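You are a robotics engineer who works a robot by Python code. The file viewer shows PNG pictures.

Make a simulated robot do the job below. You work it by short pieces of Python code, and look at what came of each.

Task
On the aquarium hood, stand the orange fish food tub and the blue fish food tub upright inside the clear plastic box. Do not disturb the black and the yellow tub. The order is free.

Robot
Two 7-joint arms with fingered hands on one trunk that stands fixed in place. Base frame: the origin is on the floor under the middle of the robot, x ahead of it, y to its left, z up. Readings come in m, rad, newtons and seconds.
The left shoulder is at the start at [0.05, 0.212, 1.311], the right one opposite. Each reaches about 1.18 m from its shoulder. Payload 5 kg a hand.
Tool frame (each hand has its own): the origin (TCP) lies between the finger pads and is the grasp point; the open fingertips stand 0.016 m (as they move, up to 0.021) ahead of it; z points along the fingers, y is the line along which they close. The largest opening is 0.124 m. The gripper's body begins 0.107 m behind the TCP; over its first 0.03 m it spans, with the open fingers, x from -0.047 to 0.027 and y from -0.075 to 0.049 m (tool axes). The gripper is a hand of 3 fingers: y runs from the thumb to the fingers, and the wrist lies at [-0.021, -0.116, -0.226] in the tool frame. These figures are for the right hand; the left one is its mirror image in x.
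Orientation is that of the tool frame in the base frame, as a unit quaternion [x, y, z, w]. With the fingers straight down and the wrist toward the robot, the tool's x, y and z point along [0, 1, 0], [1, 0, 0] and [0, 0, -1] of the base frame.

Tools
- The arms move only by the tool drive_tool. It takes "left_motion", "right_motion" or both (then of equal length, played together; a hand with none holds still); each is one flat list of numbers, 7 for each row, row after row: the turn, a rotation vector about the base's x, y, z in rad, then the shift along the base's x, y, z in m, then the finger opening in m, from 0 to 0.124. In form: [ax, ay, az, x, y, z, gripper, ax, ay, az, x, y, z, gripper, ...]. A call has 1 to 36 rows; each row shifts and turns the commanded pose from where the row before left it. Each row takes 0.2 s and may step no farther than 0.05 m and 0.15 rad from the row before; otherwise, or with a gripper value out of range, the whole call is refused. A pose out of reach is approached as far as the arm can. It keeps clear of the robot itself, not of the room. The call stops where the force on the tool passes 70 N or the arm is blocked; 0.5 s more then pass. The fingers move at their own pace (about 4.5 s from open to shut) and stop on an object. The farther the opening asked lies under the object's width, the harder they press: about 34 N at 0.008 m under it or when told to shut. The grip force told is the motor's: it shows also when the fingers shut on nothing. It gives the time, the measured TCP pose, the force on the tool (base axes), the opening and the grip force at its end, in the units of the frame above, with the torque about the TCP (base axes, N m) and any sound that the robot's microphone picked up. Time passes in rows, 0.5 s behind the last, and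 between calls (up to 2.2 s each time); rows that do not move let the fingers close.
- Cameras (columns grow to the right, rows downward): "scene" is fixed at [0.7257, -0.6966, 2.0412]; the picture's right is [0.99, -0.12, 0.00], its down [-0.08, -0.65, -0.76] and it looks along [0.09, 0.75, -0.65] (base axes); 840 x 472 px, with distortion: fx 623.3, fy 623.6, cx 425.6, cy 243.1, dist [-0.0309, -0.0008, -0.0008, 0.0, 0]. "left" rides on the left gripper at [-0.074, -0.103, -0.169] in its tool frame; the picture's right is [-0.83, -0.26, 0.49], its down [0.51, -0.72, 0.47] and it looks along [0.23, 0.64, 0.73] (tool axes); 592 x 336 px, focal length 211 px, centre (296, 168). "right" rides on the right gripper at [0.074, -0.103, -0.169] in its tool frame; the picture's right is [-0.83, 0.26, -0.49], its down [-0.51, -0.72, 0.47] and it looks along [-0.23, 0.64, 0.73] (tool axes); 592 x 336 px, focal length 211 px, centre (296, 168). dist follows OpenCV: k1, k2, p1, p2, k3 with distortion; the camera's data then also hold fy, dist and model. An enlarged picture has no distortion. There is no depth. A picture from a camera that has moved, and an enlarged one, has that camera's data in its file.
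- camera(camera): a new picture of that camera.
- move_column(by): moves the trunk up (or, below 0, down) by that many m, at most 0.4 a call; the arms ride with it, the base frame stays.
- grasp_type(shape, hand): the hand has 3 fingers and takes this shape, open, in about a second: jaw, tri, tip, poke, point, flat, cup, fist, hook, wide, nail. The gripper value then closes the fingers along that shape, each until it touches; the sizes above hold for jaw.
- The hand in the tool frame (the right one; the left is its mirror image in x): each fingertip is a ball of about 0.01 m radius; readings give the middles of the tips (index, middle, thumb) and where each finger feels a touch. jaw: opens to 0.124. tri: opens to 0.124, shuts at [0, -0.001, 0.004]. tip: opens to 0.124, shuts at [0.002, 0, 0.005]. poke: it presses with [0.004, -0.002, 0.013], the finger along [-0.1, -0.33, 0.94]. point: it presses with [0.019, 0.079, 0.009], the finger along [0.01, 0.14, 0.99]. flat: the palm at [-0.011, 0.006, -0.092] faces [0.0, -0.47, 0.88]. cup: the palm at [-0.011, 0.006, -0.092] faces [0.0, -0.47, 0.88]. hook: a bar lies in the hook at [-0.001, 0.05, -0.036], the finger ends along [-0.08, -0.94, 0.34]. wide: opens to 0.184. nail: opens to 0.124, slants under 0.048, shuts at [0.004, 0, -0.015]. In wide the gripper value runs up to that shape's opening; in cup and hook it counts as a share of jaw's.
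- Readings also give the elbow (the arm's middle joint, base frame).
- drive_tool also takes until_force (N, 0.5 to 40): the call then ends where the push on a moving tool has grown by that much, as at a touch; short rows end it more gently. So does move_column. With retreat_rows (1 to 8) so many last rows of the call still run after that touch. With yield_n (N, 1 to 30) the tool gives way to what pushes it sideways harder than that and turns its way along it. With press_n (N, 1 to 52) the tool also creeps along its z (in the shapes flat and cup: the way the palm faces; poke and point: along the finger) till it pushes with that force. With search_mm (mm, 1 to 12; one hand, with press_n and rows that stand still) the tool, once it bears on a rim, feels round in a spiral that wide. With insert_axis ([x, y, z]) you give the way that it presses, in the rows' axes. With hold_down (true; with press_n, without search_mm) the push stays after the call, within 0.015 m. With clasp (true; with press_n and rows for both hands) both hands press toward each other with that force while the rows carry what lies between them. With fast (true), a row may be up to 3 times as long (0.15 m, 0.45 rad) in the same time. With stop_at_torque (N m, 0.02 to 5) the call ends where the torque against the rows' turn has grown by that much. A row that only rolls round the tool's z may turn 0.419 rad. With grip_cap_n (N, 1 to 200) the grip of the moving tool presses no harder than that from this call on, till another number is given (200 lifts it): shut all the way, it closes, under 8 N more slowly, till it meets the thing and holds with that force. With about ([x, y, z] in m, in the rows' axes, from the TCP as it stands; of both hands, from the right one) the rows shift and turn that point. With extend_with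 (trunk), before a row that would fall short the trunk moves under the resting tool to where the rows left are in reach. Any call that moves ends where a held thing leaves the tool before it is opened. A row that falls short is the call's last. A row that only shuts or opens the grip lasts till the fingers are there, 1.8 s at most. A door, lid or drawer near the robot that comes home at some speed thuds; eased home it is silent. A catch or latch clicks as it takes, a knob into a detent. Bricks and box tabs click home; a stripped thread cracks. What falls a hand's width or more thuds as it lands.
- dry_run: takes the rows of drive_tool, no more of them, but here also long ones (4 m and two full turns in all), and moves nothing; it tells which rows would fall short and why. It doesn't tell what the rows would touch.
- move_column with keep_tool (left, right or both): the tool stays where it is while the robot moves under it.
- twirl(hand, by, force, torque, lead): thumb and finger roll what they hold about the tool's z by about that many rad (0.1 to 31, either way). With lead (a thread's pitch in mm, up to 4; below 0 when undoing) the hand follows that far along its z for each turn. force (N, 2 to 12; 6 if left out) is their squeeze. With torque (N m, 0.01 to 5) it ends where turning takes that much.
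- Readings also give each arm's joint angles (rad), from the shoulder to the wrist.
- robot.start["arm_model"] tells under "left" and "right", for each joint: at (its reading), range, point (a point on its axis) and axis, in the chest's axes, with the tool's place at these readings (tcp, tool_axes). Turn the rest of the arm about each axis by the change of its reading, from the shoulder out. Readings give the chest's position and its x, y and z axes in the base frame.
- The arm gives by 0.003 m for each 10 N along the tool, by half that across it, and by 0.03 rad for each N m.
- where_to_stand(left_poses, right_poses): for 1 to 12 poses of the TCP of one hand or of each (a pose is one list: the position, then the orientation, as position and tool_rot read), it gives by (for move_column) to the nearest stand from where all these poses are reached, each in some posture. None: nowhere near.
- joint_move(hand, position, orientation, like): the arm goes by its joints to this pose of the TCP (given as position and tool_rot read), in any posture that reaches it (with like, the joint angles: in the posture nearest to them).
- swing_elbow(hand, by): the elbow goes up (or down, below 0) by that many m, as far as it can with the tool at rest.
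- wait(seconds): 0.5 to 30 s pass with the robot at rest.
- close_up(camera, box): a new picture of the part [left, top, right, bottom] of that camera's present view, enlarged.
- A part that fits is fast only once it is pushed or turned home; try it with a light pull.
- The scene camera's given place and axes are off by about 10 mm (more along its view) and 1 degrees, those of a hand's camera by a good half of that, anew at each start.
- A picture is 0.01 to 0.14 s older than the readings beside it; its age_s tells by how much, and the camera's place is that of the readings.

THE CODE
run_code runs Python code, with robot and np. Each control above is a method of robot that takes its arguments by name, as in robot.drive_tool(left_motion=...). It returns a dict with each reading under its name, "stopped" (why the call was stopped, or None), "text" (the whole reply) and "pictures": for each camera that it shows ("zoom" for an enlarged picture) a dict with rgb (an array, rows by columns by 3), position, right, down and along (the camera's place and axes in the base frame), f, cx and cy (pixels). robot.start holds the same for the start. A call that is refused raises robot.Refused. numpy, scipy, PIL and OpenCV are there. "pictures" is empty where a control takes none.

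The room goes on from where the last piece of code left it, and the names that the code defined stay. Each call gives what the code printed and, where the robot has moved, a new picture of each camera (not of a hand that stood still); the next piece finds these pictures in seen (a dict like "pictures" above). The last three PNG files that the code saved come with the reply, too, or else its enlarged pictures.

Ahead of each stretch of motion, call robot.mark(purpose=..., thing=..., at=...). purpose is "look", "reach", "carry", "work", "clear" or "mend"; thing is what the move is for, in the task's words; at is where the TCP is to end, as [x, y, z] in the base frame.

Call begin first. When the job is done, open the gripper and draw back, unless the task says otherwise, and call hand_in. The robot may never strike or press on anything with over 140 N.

Request:
begin()

```text
The code runs in /workdir/runs/start0.
time: 0.0
left_position: [0.7315, 0.1839, 1.5705]
left_tool_rot: [0.707, 0.707, 0.0, 0.0]
left_contact_force: [-0.2, 0.0, -0.1]
left_ft_torque: [0.0, -0.03, 0.0]
left_grip_width: 0.1236
left_finger_force: 0.1
left_shape: jaw
left_fingertips: [[-0.009, 0.0714, 0.0036], [0.0166, 0.0704, 0.0056], [-0.0002, -0.0721, 0.002]]
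left_joint angles: [2.246, 0.565, -0.937, 1.417, 1.211, -1.963, 0.695]
left_elbow: [0.4422, 0.4434, 1.4659]
right_position: [0.6531, -0.4024, 1.6327]
right_tool_rot: [0.707, 0.707, 0.0, 0.0]
right_contact_force: [-0.6, 0.8, -0.5]
right_ft_torque: [-0.02, -0.02, -0.02]
right_grip_width: 0.124
right_finger_force: 0.0
right_shape: jaw
right_fingertips: [[0.0083, 0.0706, 0.0041], [-0.016, 0.0724, 0.0055], [0.0003, -0.0714, 0.0022]]
right_joint angles: [0.087, 2.346, 0.768, 1.354, 2.075, -1.41, 0.332]
right_elbow: [0.1659, -0.5335, 1.6456]
trunk travel left (down, up): [-0.498, 0.066]
chest position: [0.0324, 0.0003, 1.3176]
chest axes: [[0.9406, -0.0002, -0.3394], [0.0002, 1.0, 0.0], [0.3394, -0.0001, 0.9406]]
at 0 s; pictures: scene, right, left
```

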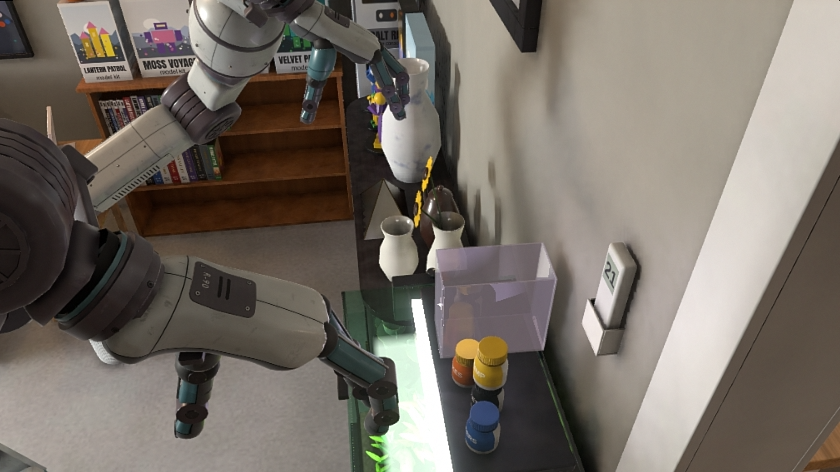

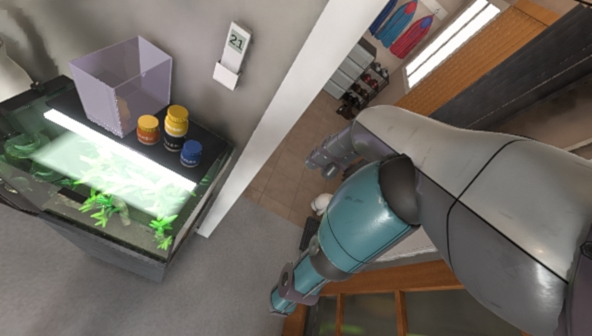

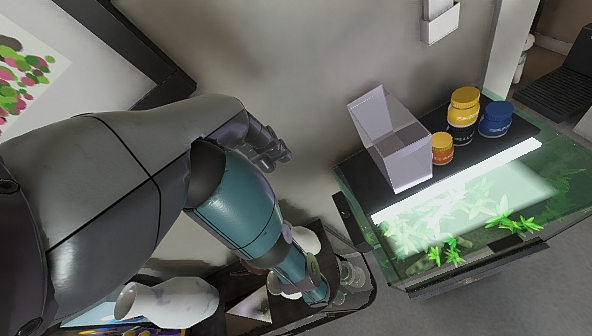

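```python
import json
for k,v in robot.start.items():
    if k not in('pictures','text'): print(k,v)
for c,p in robot.start['pictures'].items():
    print(c,{k:v for k,v in p.items() if k!='rgb'})
z1=robot.close_up(camera='scene',box=[400,225,620,472])
z2=robot.close_up(camera='right',box=[50,20,250,200])
z3=robot.close_up(camera='left',box=[330,65,550,220])
for z in (z1,z2,z3):
    p=z['pictures']['zoom']; print(p['rgb'].shape,{k:v for k,v in p.items() if k!='rgb'})
```

```text
stopped None
time 0.0
left_position [0.7315, 0.1839, 1.5705]
left_tool_rot [0.707, 0.707, 0.0, 0.0]
left_contact_force [-0.2, 0.0, -0.1]
left_ft_torque [0.0, -0.03, 0.0]
left_grip_width 0.1236
left_finger_force 0.1
left_shape jaw
left_fingertips [[-0.009, 0.0714, 0.0036], [0.0166, 0.0704, 0.0056], [-0.0002, -0.0721, 0.002]]
left_joint angles [2.246, 0.565, -0.937, 1.417, 1.211, -1.963, 0.695]
left_elbow [0.4422, 0.4434, 1.4659]
right_position [0.6531, -0.4024, 1.6327]
right_tool_rot [0.707, 0.707, 0.0, 0.0]
right_contact_force [-0.6, 0.8, -0.5]
right_ft_torque [-0.02, -0.02, -0.02]
right_grip_width 0.124
right_finger_force 0.0
right_shape jaw
right_fingertips [[0.0083, 0.0706, 0.0041], [-0.016, 0.0724, 0.0055], [0.0003, -0.0714, 0.0022]]
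right_joint angles [0.087, 2.346, 0.768, 1.354, 2.075, -1.41, 0.332]
right_elbow [0.1659, -0.5335, 1.6456]
trunk travel left (down, up) [-0.498, 0.066]
chest position [0.0324, 0.0003, 1.3176]
chest axes [[0.9406, -0.0002, -0.3394], [0.0002, 1.0, 0.0], [0.3394, -0.0001, 0.9406]]
arm_model {'left': {'at': [2.24624, 0.56618, -0.93707, 1.41756, 1.21196, -1.96384, 0.69412], 'range': [[-1.15192, 2.96706], [-0.40143, 2.56563], [-2.56563, 2.56563], [0.03491, 2.51327], [-2.86234, 2.86234], [-2.00713, 2.00713], [-3.00197, 3.00197]], 'point': [[0.02, 0.1279, 0.0], [0.02, 0.2117, 0.0], [0.1145, 0.2887, 0.0757], [0.3338, 0.444, 0.2787], [0.367, 0.3833, 0.4071], [0.3875, 0.2061, 0.6487], [0.4335, 0.2061, 0.6186]], 'axis': [[0.0, -1.0, 0.0], [-0.6253, 0.0, 0.7804], [-0.6586, -0.5365, -0.5277], [0.7518, -0.4997, -0.4302], [-0.0681, 0.5902, -0.8044], [-0.3501, -0.7691, -0.5347], [-0.8369, 0.0004, 0.5473]], 'slides': [False, False, False, False, False, False, False], 'tcp': [0.5728, 0.1846, 0.4758], 'tool_axes': [[-0.0001, 1.0, -0.0009], [0.9408, 0.0004, 0.339], [0.339, -0.0009, -0.9408]]}, 'right': {'at': [0.08727, 2.3452, 0.76829, 1.35368, 2.0752, -1.4104, 0.33161], 'range': [[-1.15192, 2.96706], [-0.40143, 2.56563], [-2.56563, 2.56563], [0.03491, 2.51327], [-2.86234, 2.86234], [-2.00713, 2.00713], [-3.00197, 3.00197]], 'point': [[0.02, -0.128, 0.0], [0.02, -0.2117, 0.0], [0.0112, -0.3143, 0.1], [0.015, -0.5363, 0.3533], [0.0987, -0.5198, 0.4715], [0.2921, -0.4235, 0.6801], [0.3381, -0.4235, 0.65]], 'axis': [[0.0, -1.0, 0.0], [-0.9962, 0.0, -0.0872], [-0.0609, -0.7149, 0.6966], [-0.7371, 0.5028, 0.4515], [0.6441, 0.3206, 0.6945], [0.1772, -0.9458, 0.2722], [0.8374, -0.0004, -0.5466]], 'slides': [False, False, False, False, False, False, False], 'tcp': [0.4776, -0.4022, 0.5073], 'tool_axes':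 [[0.0007, 1.0, 0.0004], [0.9405, -0.0008, 0.3398], [0.3398, 0.0001, -0.9405]]}}
scene {'position': array([ 0.7257, -0.6966,  2.0412]), 'right': array([ 0.9927, -0.1205,  0.    ]), 'down': array([-0.0785, -0.6461, -0.7592]), 'along': array([ 0.0915,  0.7537, -0.6508]), 'f': 623.3, 'cx': 425.6, 'cy': 243.1, 'fy': 623.6, 'dist': array([-0.0309, -0.0008, -0.0008,  0.    ,  0.    ]), 'model': 'radial', 'age_s': 0.096}
right {'position': array([ 0.5482, -0.3292,  1.802 ]), 'right': array([ 0.2609, -0.8304,  0.4922]), 'down': array([-0.7214, -0.5066, -0.4723]), 'along': array([ 0.6416, -0.2319, -0.7312]), 'f': 211.0, 'cx': 296.0, 'cy': 168.0, 'age_s': 0.024}
left {'position': array([0.6282, 0.1113, 1.7394]), 'right': array([-0.2619, -0.8301, -0.4922]), 'down': array([-0.7223,  0.5068, -0.4705]), 'along': array([ 0.6401,  0.2322, -0.7323]), 'f': 211.0, 'cx': 296.0, 'cy': 168.0, 'age_s': 0.03}
(475, 840, 3) {'position': array([ 0.7257, -0.6966,  2.0412]), 'right': array([ 0.9927, -0.1205,  0.    ]), 'down': array([-0.0785, -0.6461, -0.7592]), 'along': array([ 0.0915,  0.7537, -0.6508]), 'f': 1188.4, 'cx': 257.6, 'cy': 34.4, 'age_s': 0.096}
(336, 592, 3) {'position': array([ 0.5482, -0.3292,  1.802 ]), 'right': array([ 0.2609, -0.8304,  0.4922]), 'down': array([-0.7214, -0.5066, -0.4723]), 'along': array([ 0.6416, -0.2319, -0.7312]), 'f': 393.9, 'cx': 552.5, 'cy': 276.3, 'age_s': 0.024}
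(336, 592, 3) {'position': array([0.6282, 0.1113, 1.7394]), 'right': array([-0.2619, -0.8301, -0.4922]), 'down': array([-0.7223,  0.5068, -0.4705]), 'along': array([ 0.6401,  0.2322, -0.7323]), 'f': 457.4, 'cx': -16.2, 'cy': 223.3, 'age_s': 0.03}
at 0 s; pictures: 002_zoom.png, 003_zoom.png, 004_zoom.png
```

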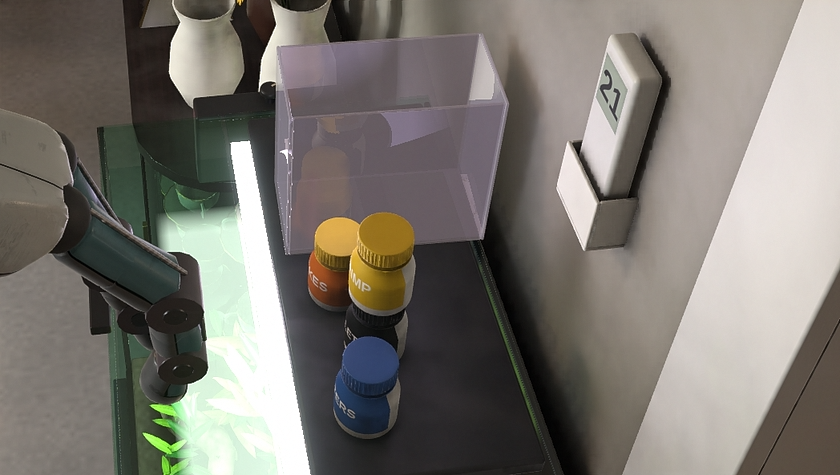

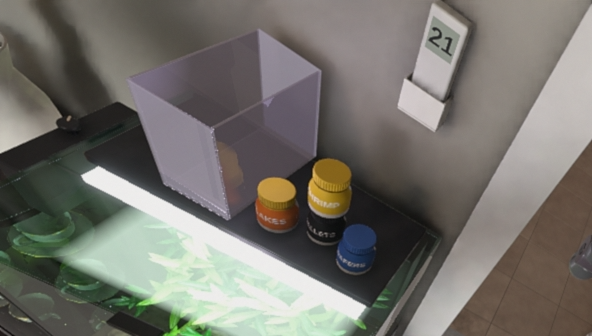

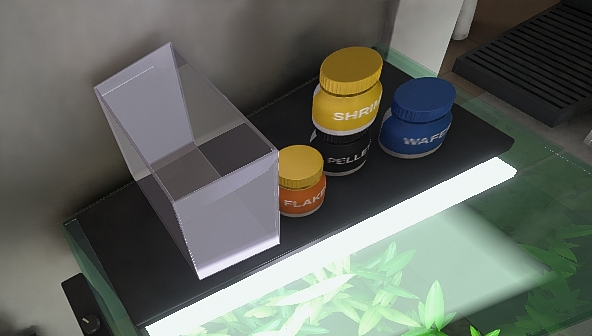

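```python
from PIL import Image
import cv2
def zoom(cam,box,name,scale=1):
    z=robot.close_up(camera=cam,box=box)['pictures']['zoom']
    z=dict(z)
    if scale!=1:
        z['rgb']=cv2.resize(np.asarray(z['rgb']),None,fx=scale,fy=scale,interpolation=cv2.INTER_CUBIC)
        z['f']*=scale; z['cx']*=scale; z['cy']*=scale
    Image.fromarray(np.asarray(z['rgb']).astype(np.uint8)).save(name)
    return z
S1=zoom('scene',[420,232,580,372],'s1.png',1.5)
R1=zoom('right',[60,28,190,145],'r1.png',2)
L1=zoom('left',[335,78,455,202],'l1.png',2)
```

```text
at 0 s; pictures: s1.png, r1.png, l1.png
```

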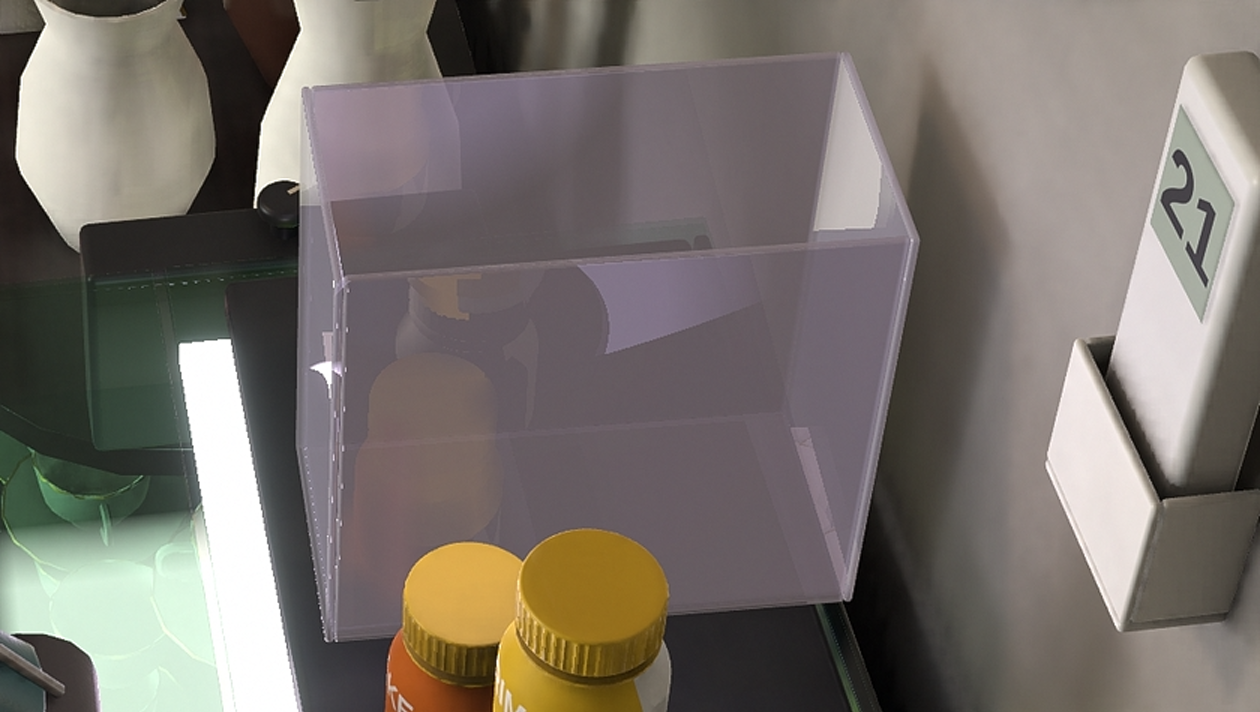

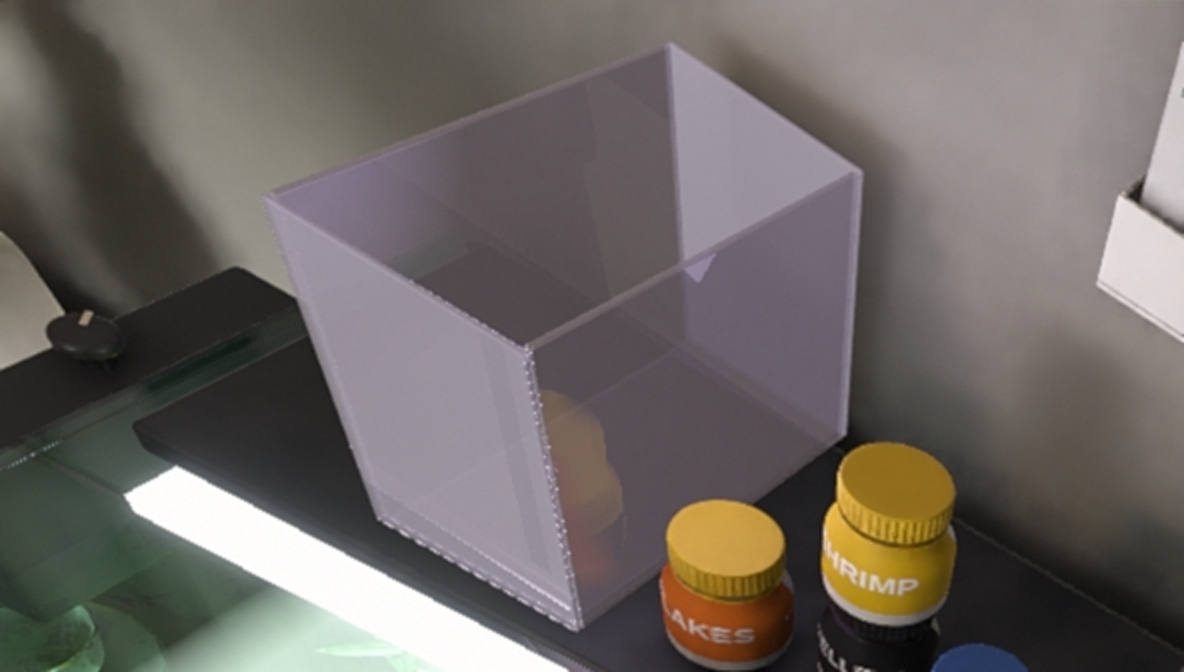

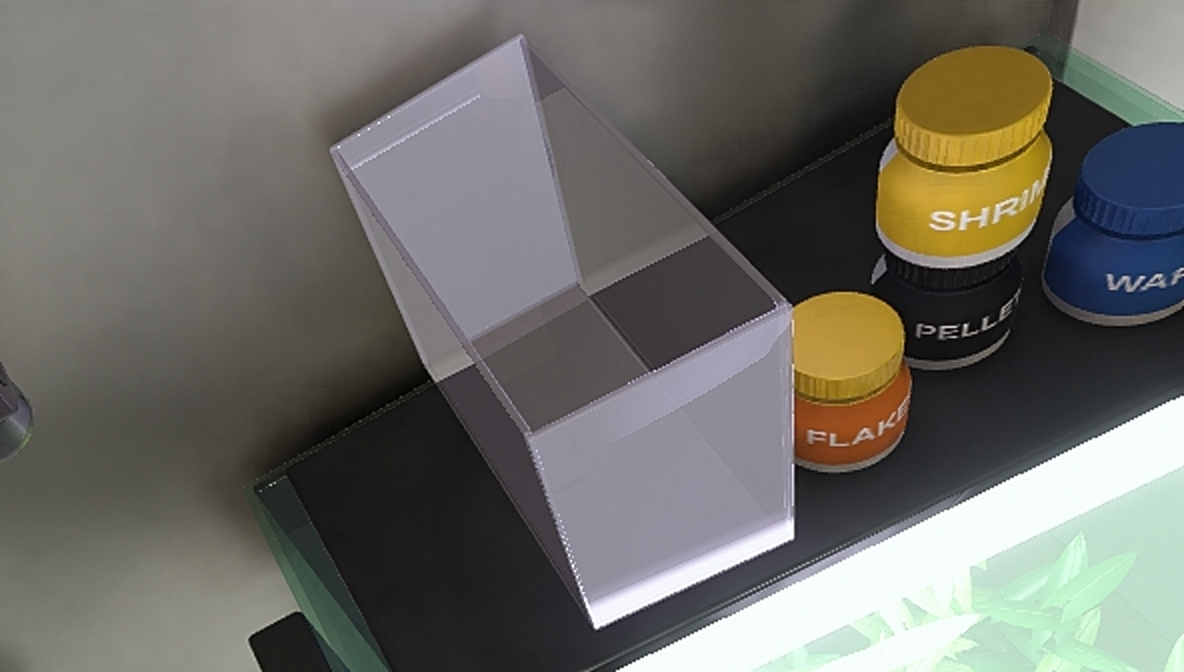

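```python
S2=zoom('scene',[435,328,535,462],'s2.png',1.5)
R2=zoom('right',[125,98,215,175],'r2.png',2)
L2=zoom('left',[420,80,525,172],'l2.png',2)
def ray(p,u,v):
    d=np.array(p['along'])+np.array(p['right'])*(u-p['cx'])/p['f']+np.array(p['down'])*(v-p['cy'])/p.get('fy',p['f'])
    return np.array(p['position']),d/np.linalg.norm(d)
def tri(obs):
    A=np.zeros((3,3));b=np.zeros(3);rs=[]
    for p,u,v in obs:
        o,d=ray(p,u,v);M=np.eye(3)-np.outer(d,d);A+=M;b+=M@o;rs.append((o,M))
    x=np.linalg.solve(A,b)
    return x,[round(float(np.linalg.norm(M@(x-o))),4) for o,M in rs]
def proj(p,X):
    d=np.array(X)-p['position'];z=d@p['along']
    return np.array([p['cx']+p['f']*(d@p['right'])/z,p['cy']+p['f']*(d@p['down'])/z]).T
np.set_printoptions(precision=4,suppress=True)
OB={'top near left':[(S1,307,90),(R1,267,197),(L1,531,436)],
'top far left':[(S1,846,55),(R1,670,45),(L1,334,149)],
'top far right':[(S1,915,238),(R1,860,171),(L1,522,37)],
'top near right':[(S1,341,281),(R1,529,350),(L1,788,305)],
'bot near right':[(S1,329,640),(R1,580,630),(L1,793,539)],
'bot near left':[(S1,298,450),(R1,380,520),(L1,595,629)],
'bot far right':[(S1,849,600),(R1,846,436),(L1,585,291)],
}
for k,o in OB.items(): print(k,*tri(o))
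```

```text
top near left [0.8433 0.0541 1.3788] [0.0088, 0.0051, 0.0071]
top far left [1.0164 0.0465 1.382 ] [0.008, 0.0068, 0.0074]
top far right [ 1.0143 -0.0395  1.3814] [0.0074, 0.0071, 0.0063]
top near right [ 0.8414 -0.0334  1.3784] [0.0084, 0.0057, 0.0058]
bot near right [ 0.8411 -0.0321  1.207 ] [0.0086, 0.0067, 0.0065]
bot near left [0.8438 0.0565 1.2058] [0.01, 0.006, 0.0081]
bot far right [ 1.0157 -0.0386  1.2081] [0.0072, 0.0094, 0.0053]
at 0 s; pictures: s2.png, r2.png, l2.png
```

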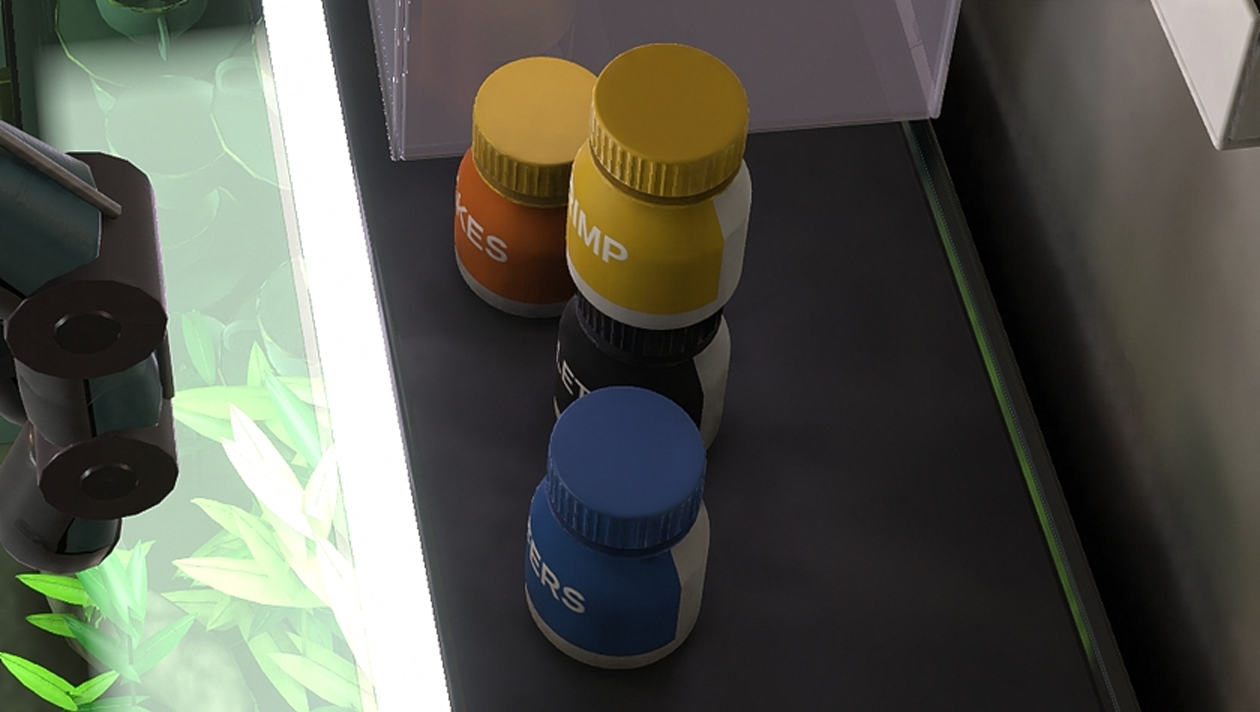

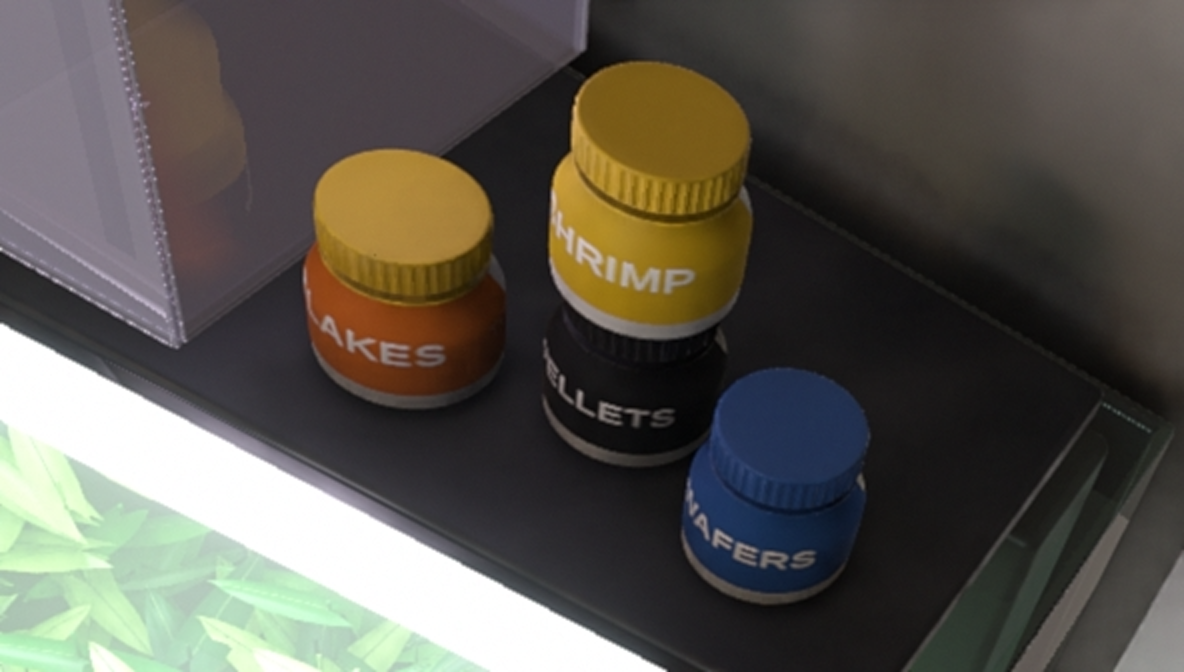

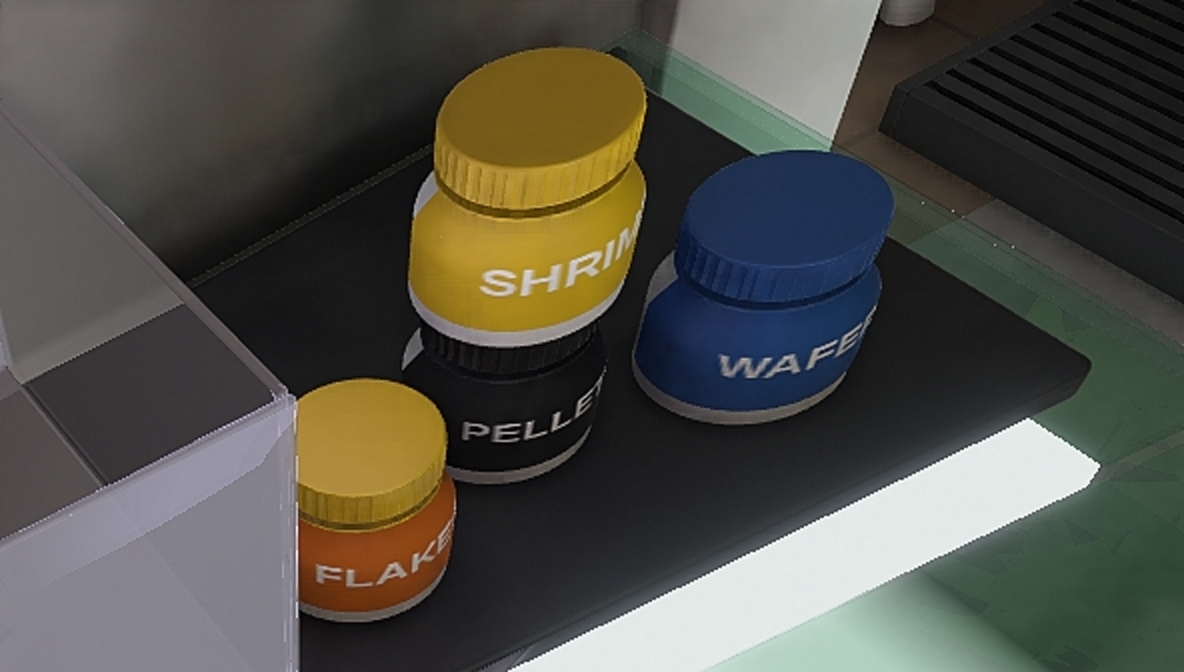

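```python
from scipy.optimize import least_squares
from scipy.spatial.transform import Rotation as Rot
TB={'orange':[(S2,543,112),(R2,404,207),(L2,367,438)],'yellow':[(S2,670,104),(R2,661,121),(L2,541,107)],'blue':[(S2,627,452),(R2,790,426),(L2,788,209)]}
for k,o in TB.items(): print(k,*tri(o))
def adj(p,c):
    q=dict(p);R=Rot.from_rotvec(c[3:6]);q['position']=p['position']+c[:3]
    for k in('right','down','along'):q[k]=R.apply(p[k])
    return q
def boxpts(b):
    cx,cy,yaw,Lx,Ly,z0,z1=b
    R=np.array([[np.cos(yaw),-np.sin(yaw)],[np.sin(yaw),np.cos(yaw)]]);o={}
    for zn,z in(('top',z1),('bot',z0)):
        for xn,sx in(('near',-1),('far',1)):
            for yn,sy in(('left',1),('right',-1)):
                o[f'{zn} {xn} {yn}']=np.r_[np.array([cx,cy])+R@[sx*Lx/2,sy*Ly/2],z]
    return o
def res(x):
    cs=x[:18].reshape(3,6);P=boxpts(x[18:25]);r=[]
    for i,k in enumerate(TB):P[k]=x[25+3*i:28+3*i]
    for k,o in {**OB,**TB}.items():
        for i,(p,u,v) in enumerate(o):
            r+=list((proj(adj(p,cs[i]),P[k])-[u,v])/p['f']/0.0012)
    r+=list(cs[0,:3]/0.008)+list(cs[0,3:]/0.012)
    for i in(1,2): r+=list(cs[i,:3]/0.004)+list(cs[i,3:]/0.007)
    return np.array(r)
x0=np.r_[np.zeros(18),0.93,0.007,0,0.173,0.087,1.207,1.38,np.concatenate([tri(o)[0] for o in TB.values()])]
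sol=least_squares(res,x0);X=sol.x
sd=np.sqrt(np.diag(np.linalg.inv(sol.jac.T@sol.jac)))
print(X[:18].reshape(3,6));print(X[18:25],sd[18:25]);print(X[25:].reshape(3,3),sd[25:]);print(sol.cost,np.round(sol.fun,1))
```

```text
orange [ 0.8763 -0.0777  1.2805] [0.0073, 0.0057, 0.0054]
yellow [ 0.8969 -0.1371  1.3521] [0.0068, 0.005, 0.0056]
blue [ 0.8776 -0.1966  1.279 ] [0.0063, 0.0055, 0.0052]
[[-0.0005 -0.001   0.008  -0.0026 -0.0011 -0.0182]
 [ 0.0025  0.0014  0.0001  0.0029 -0.0011  0.0012]
 [-0.0024 -0.0012 -0.0021 -0.0133 -0.0054  0.0024]]
[ 0.9356  0.0056 -0.0366  0.1763  0.088   1.2096  1.3806] [0.0044 0.0035 0.0046 0.0018 0.0009 0.0068 0.0051]
[[ 0.8805 -0.0803  1.2839]
 [ 0.9011 -0.1392  1.3552]
 [ 0.8814 -0.199   1.2832]] [0.004  0.0032 0.006  0.0041 0.0031 0.0053 0.004  0.0031 0.006 ]
36.78813995486024 [ 0.  -0.5  0.7 -1.4 -0.8 -0.5  0.  -0.8  0.1 -1.1 -0.1  1.8  0.5  0.5
  0.5  1.2  0.8  0.5 -0.   0.  -1.9  1.5 -0.1 -0.9  0.5  1.2 -0.5  0.6
  0.2  0.9  0.7 -0.3  2.  -0.4  1.8  0.7 -0.6  0.7 -2.6  0.8 -2.1 -4.1
 -0.6 -0.1 -0.   0.5 -0.4 -0.4 -0.3 -0.6  0.9 -0.6  0.3  0.8 -0.1 -0.
  0.6 -0.9  0.3  0.7 -0.1 -0.1  1.  -0.2 -0.1 -1.5  0.6  0.4  0.   0.4
 -0.2  0.2 -0.6 -0.3 -0.5 -1.9 -0.8  0.3]
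at 0 s; pictures: none, as the robot has not moved
```

```python
CS=X[:18].reshape(3,6).copy(); BOX=X[18:25].copy(); TUB=dict(zip(TB,X[25:].reshape(3,3).copy()))
H1=zoom('scene',[60,225,420,460],'h1.png',1.5)
H2=zoom('scene',[170,0,430,150],'h2.png',1.5)
def rectify(p,pos,quat,xplane,name,yr=(-0.2,0.13),zr=(-0.24,0.04),s=3500):
    R=Rot.from_quat(quat)
    ys=np.arange(yr[0],yr[1],1/s);zs=np.arange(zr[0],zr[1],1/s)
    Y,Z=np.meshgrid(ys,zs);P=R.apply(np.c_[np.full(Y.size,xplane),Y.ravel(),Z.ravel()])+pos
    uv=proj(p,P).astype(np.float32)
    im=cv2.remap(np.asarray(p['rgb']).astype(np.uint8),uv[:,0].reshape(Y.shape),uv[:,1].reshape(Y.shape),cv2.INTER_LINEAR).copy()
    for y in np.arange(-0.2,0.2,0.02):
        u=int((y-yr[0])*s);cv2.line(im,(u,0),(u,im.shape[0]),(255,255,0),1);cv2.putText(im,f'{y*1000:.0f}',(u+2,14),0,0.45,(255,0,0),1)
    for z in np.arange(-0.3,0.2,0.02):
        v=int((z-zr[0])*s);cv2.line(im,(0,v),(im.shape[1],v),(255,255,0),1);cv2.putText(im,f'{z*1000:.0f}',(2,v-2),0,0.45,(255,0,0),1)
    Image.fromarray(im).save(name)
rectify(adj(H1,CS[0]),np.array(robot.start['right_position']),robot.start['right_tool_rot'],-0.027,'h3.png')
for h,p in(('right',H1),('left',H2)):
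    P=Rot.from_quat(robot.start[h+'_tool_rot']).apply(robot.start[h+'_fingertips'])+robot.start[h+'_position']
    print(proj(adj(p,CS[0]),P),proj(p,P))
```

```text
[[1028.6253  507.8729]
 [1042.5913  587.6036]
 [ 480.2561  592.6811]] [[1048.2052  495.9034]
 [1061.3233  576.315 ]
 [ 495.2805  572.7993]]
[[1089.9819  533.357 ]
 [1079.4362  502.2232]
 [ 656.7832  545.1452]] [[1138.1548  520.2212]
 [1127.9378  489.2814]
 [ 703.8057  528.5131]]
at 0 s; pictures: h1.png, h2.png, h3.png
```

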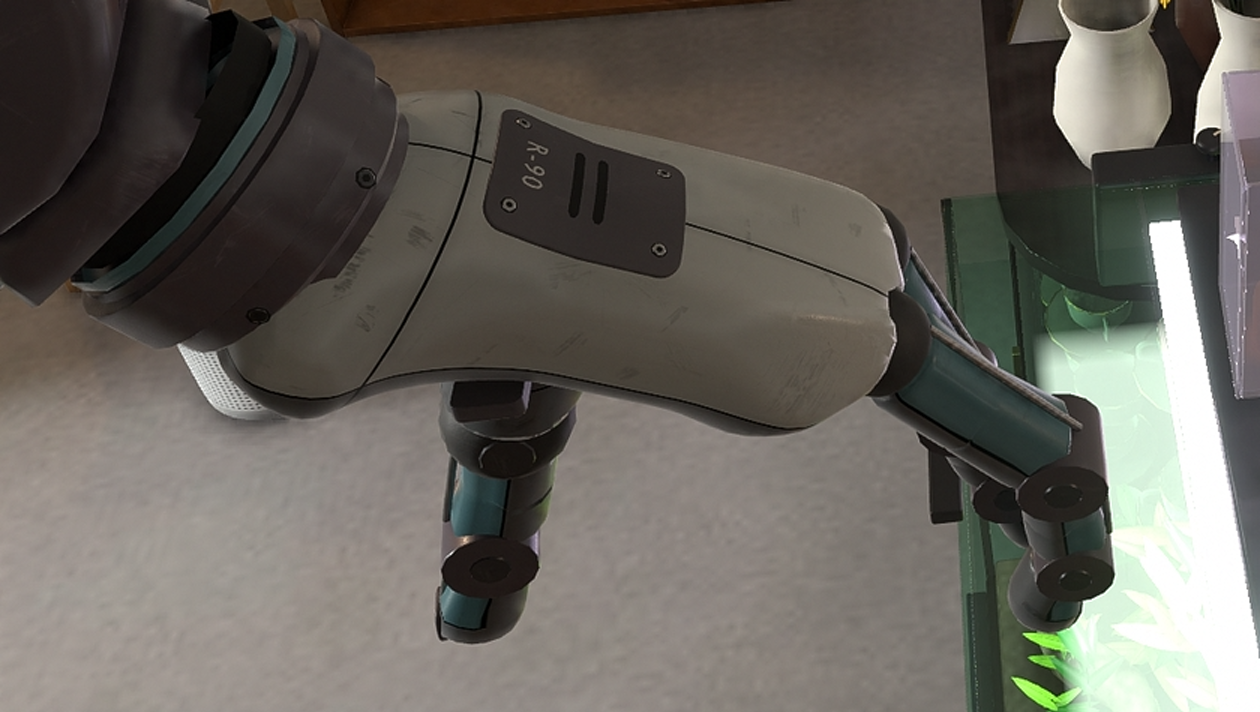

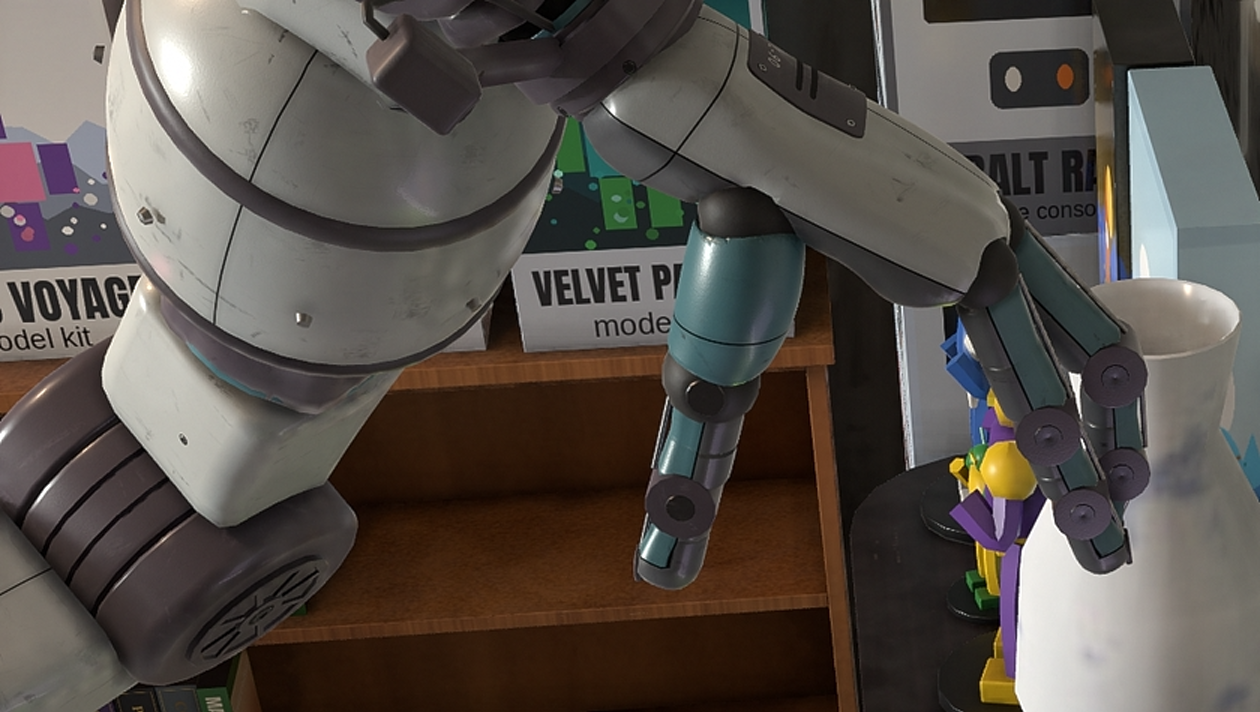

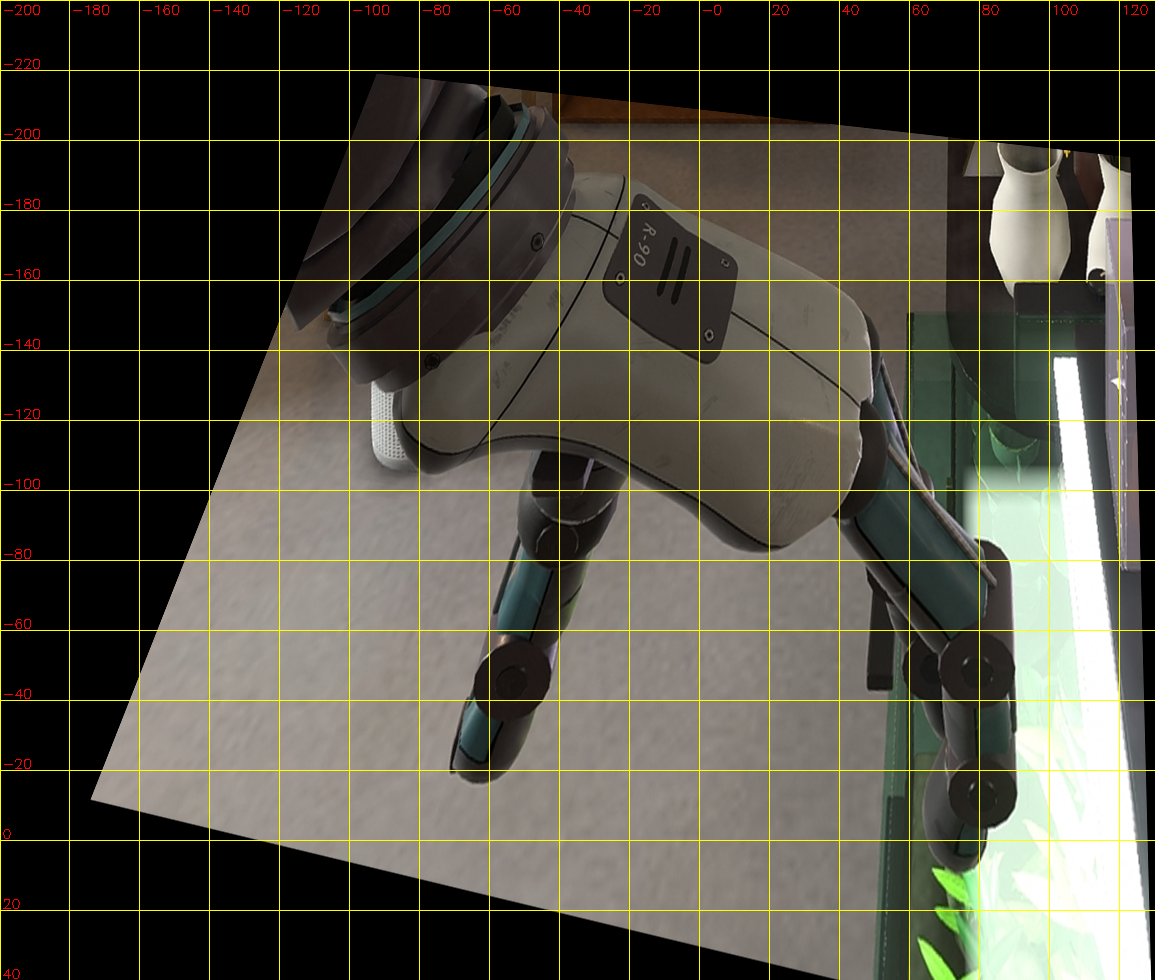

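```python
rectify(adj(H2,CS[0]),np.array(robot.start['left_position']),robot.start['left_tool_rot'],-0.009,'h3.png')
R3=zoom('right',[240,110,400,330],'r3.png',2)
L3=zoom('left',[200,110,360,330],'l3.png',2)
for h,p,i in(('right',R3,1),('left',L3,2)):
    P=Rot.from_quat(robot.start[h+'_tool_rot']).apply(robot.start[h+'_fingertips'])+robot.start[h+'_position']
    uv=proj(adj(p,CS[i]),P);print(uv)
    im=np.asarray(p['rgb']).copy()
    for q,u in zip(P,uv):
        cv2.circle(im,tuple(int(a) for a in u),int(p['f']*0.01/((q-p['position'])@p['along'])),(255,0,0),1)
    Image.fromarray(im).save(h[0]+'3.png')
```

```text
[[557.6471 155.0548]
 [605.8464 184.5172]
 [462.3229 560.9459]]
[[596.0953 143.2117]
 [547.0841 179.9256]
 [685.5252 550.829 ]]
at 0 s; pictures: h3.png, r3.png, l3.png
```

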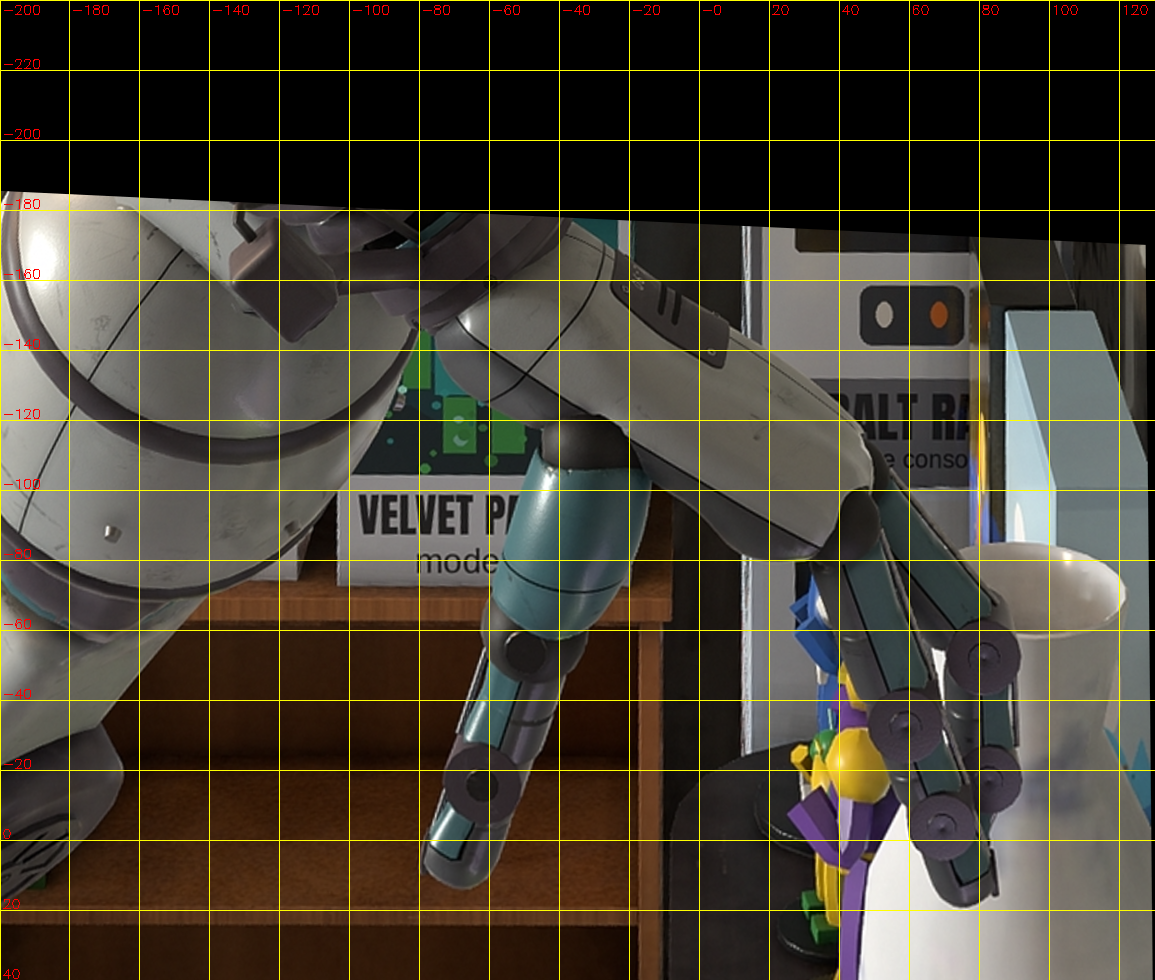

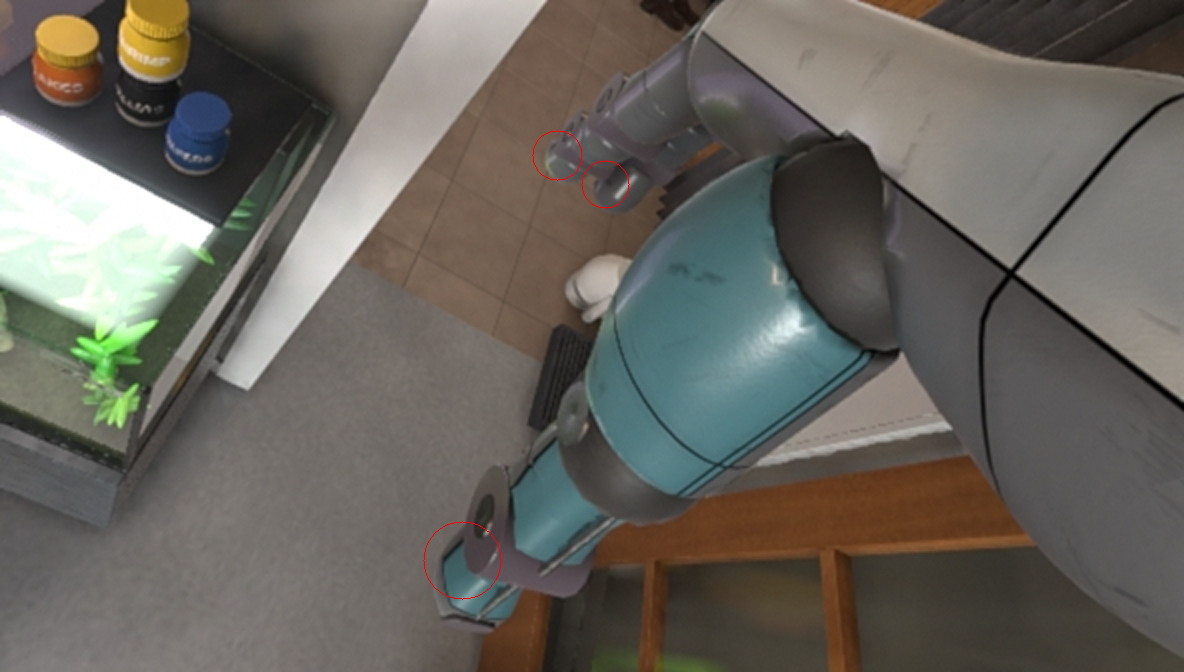

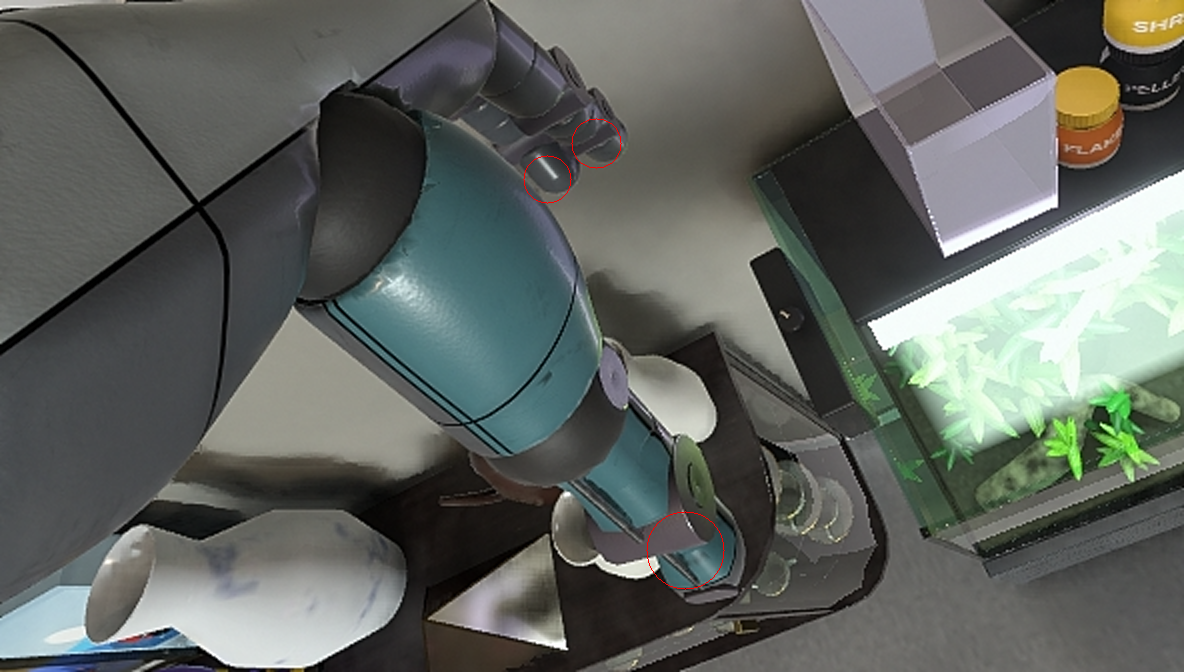

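```python
def circ(c,r,z,n=90):
    a=np.linspace(0,2*np.pi,n);return np.c_[c[0]+r*np.cos(a),c[1]+r*np.sin(a),np.full(n,z)]
def draw(im,p,P,col=(255,0,0)):
    uv=proj(p,P);cv2.polylines(im,[np.round(uv*16).astype(np.int32)],False,col,1,cv2.LINE_AA,4)
def drawtub(im,p,c,rl=0.0215,rb=0.026,hl=0.014,H=0.073):
    draw(im,p,circ(c,rl,c[2]));draw(im,p,circ(c,rl,c[2]-hl));draw(im,p,circ(c,rb,c[2]-0.03),(0,255,0));draw(im,p,circ(c,rb,c[2]-H),(0,255,0))
S4=zoom('scene',[445,330,525,408],'s4.png',2)
S5=zoom('scene',[445,385,525,463],'s5.png',2)
for p,n,i in((S4,'s4.png',0),(S5,'s5.png',0),(R2,'r2o.png',1)):
    im=np.asarray(p['rgb']).copy()
    for k,c in TUB.items(): drawtub(im,adj(p,CS[i]),c)
    Image.fromarray(im).save(n)
```

```text
at 0 s; pictures: s4.png, s5.png, r2o.png
```

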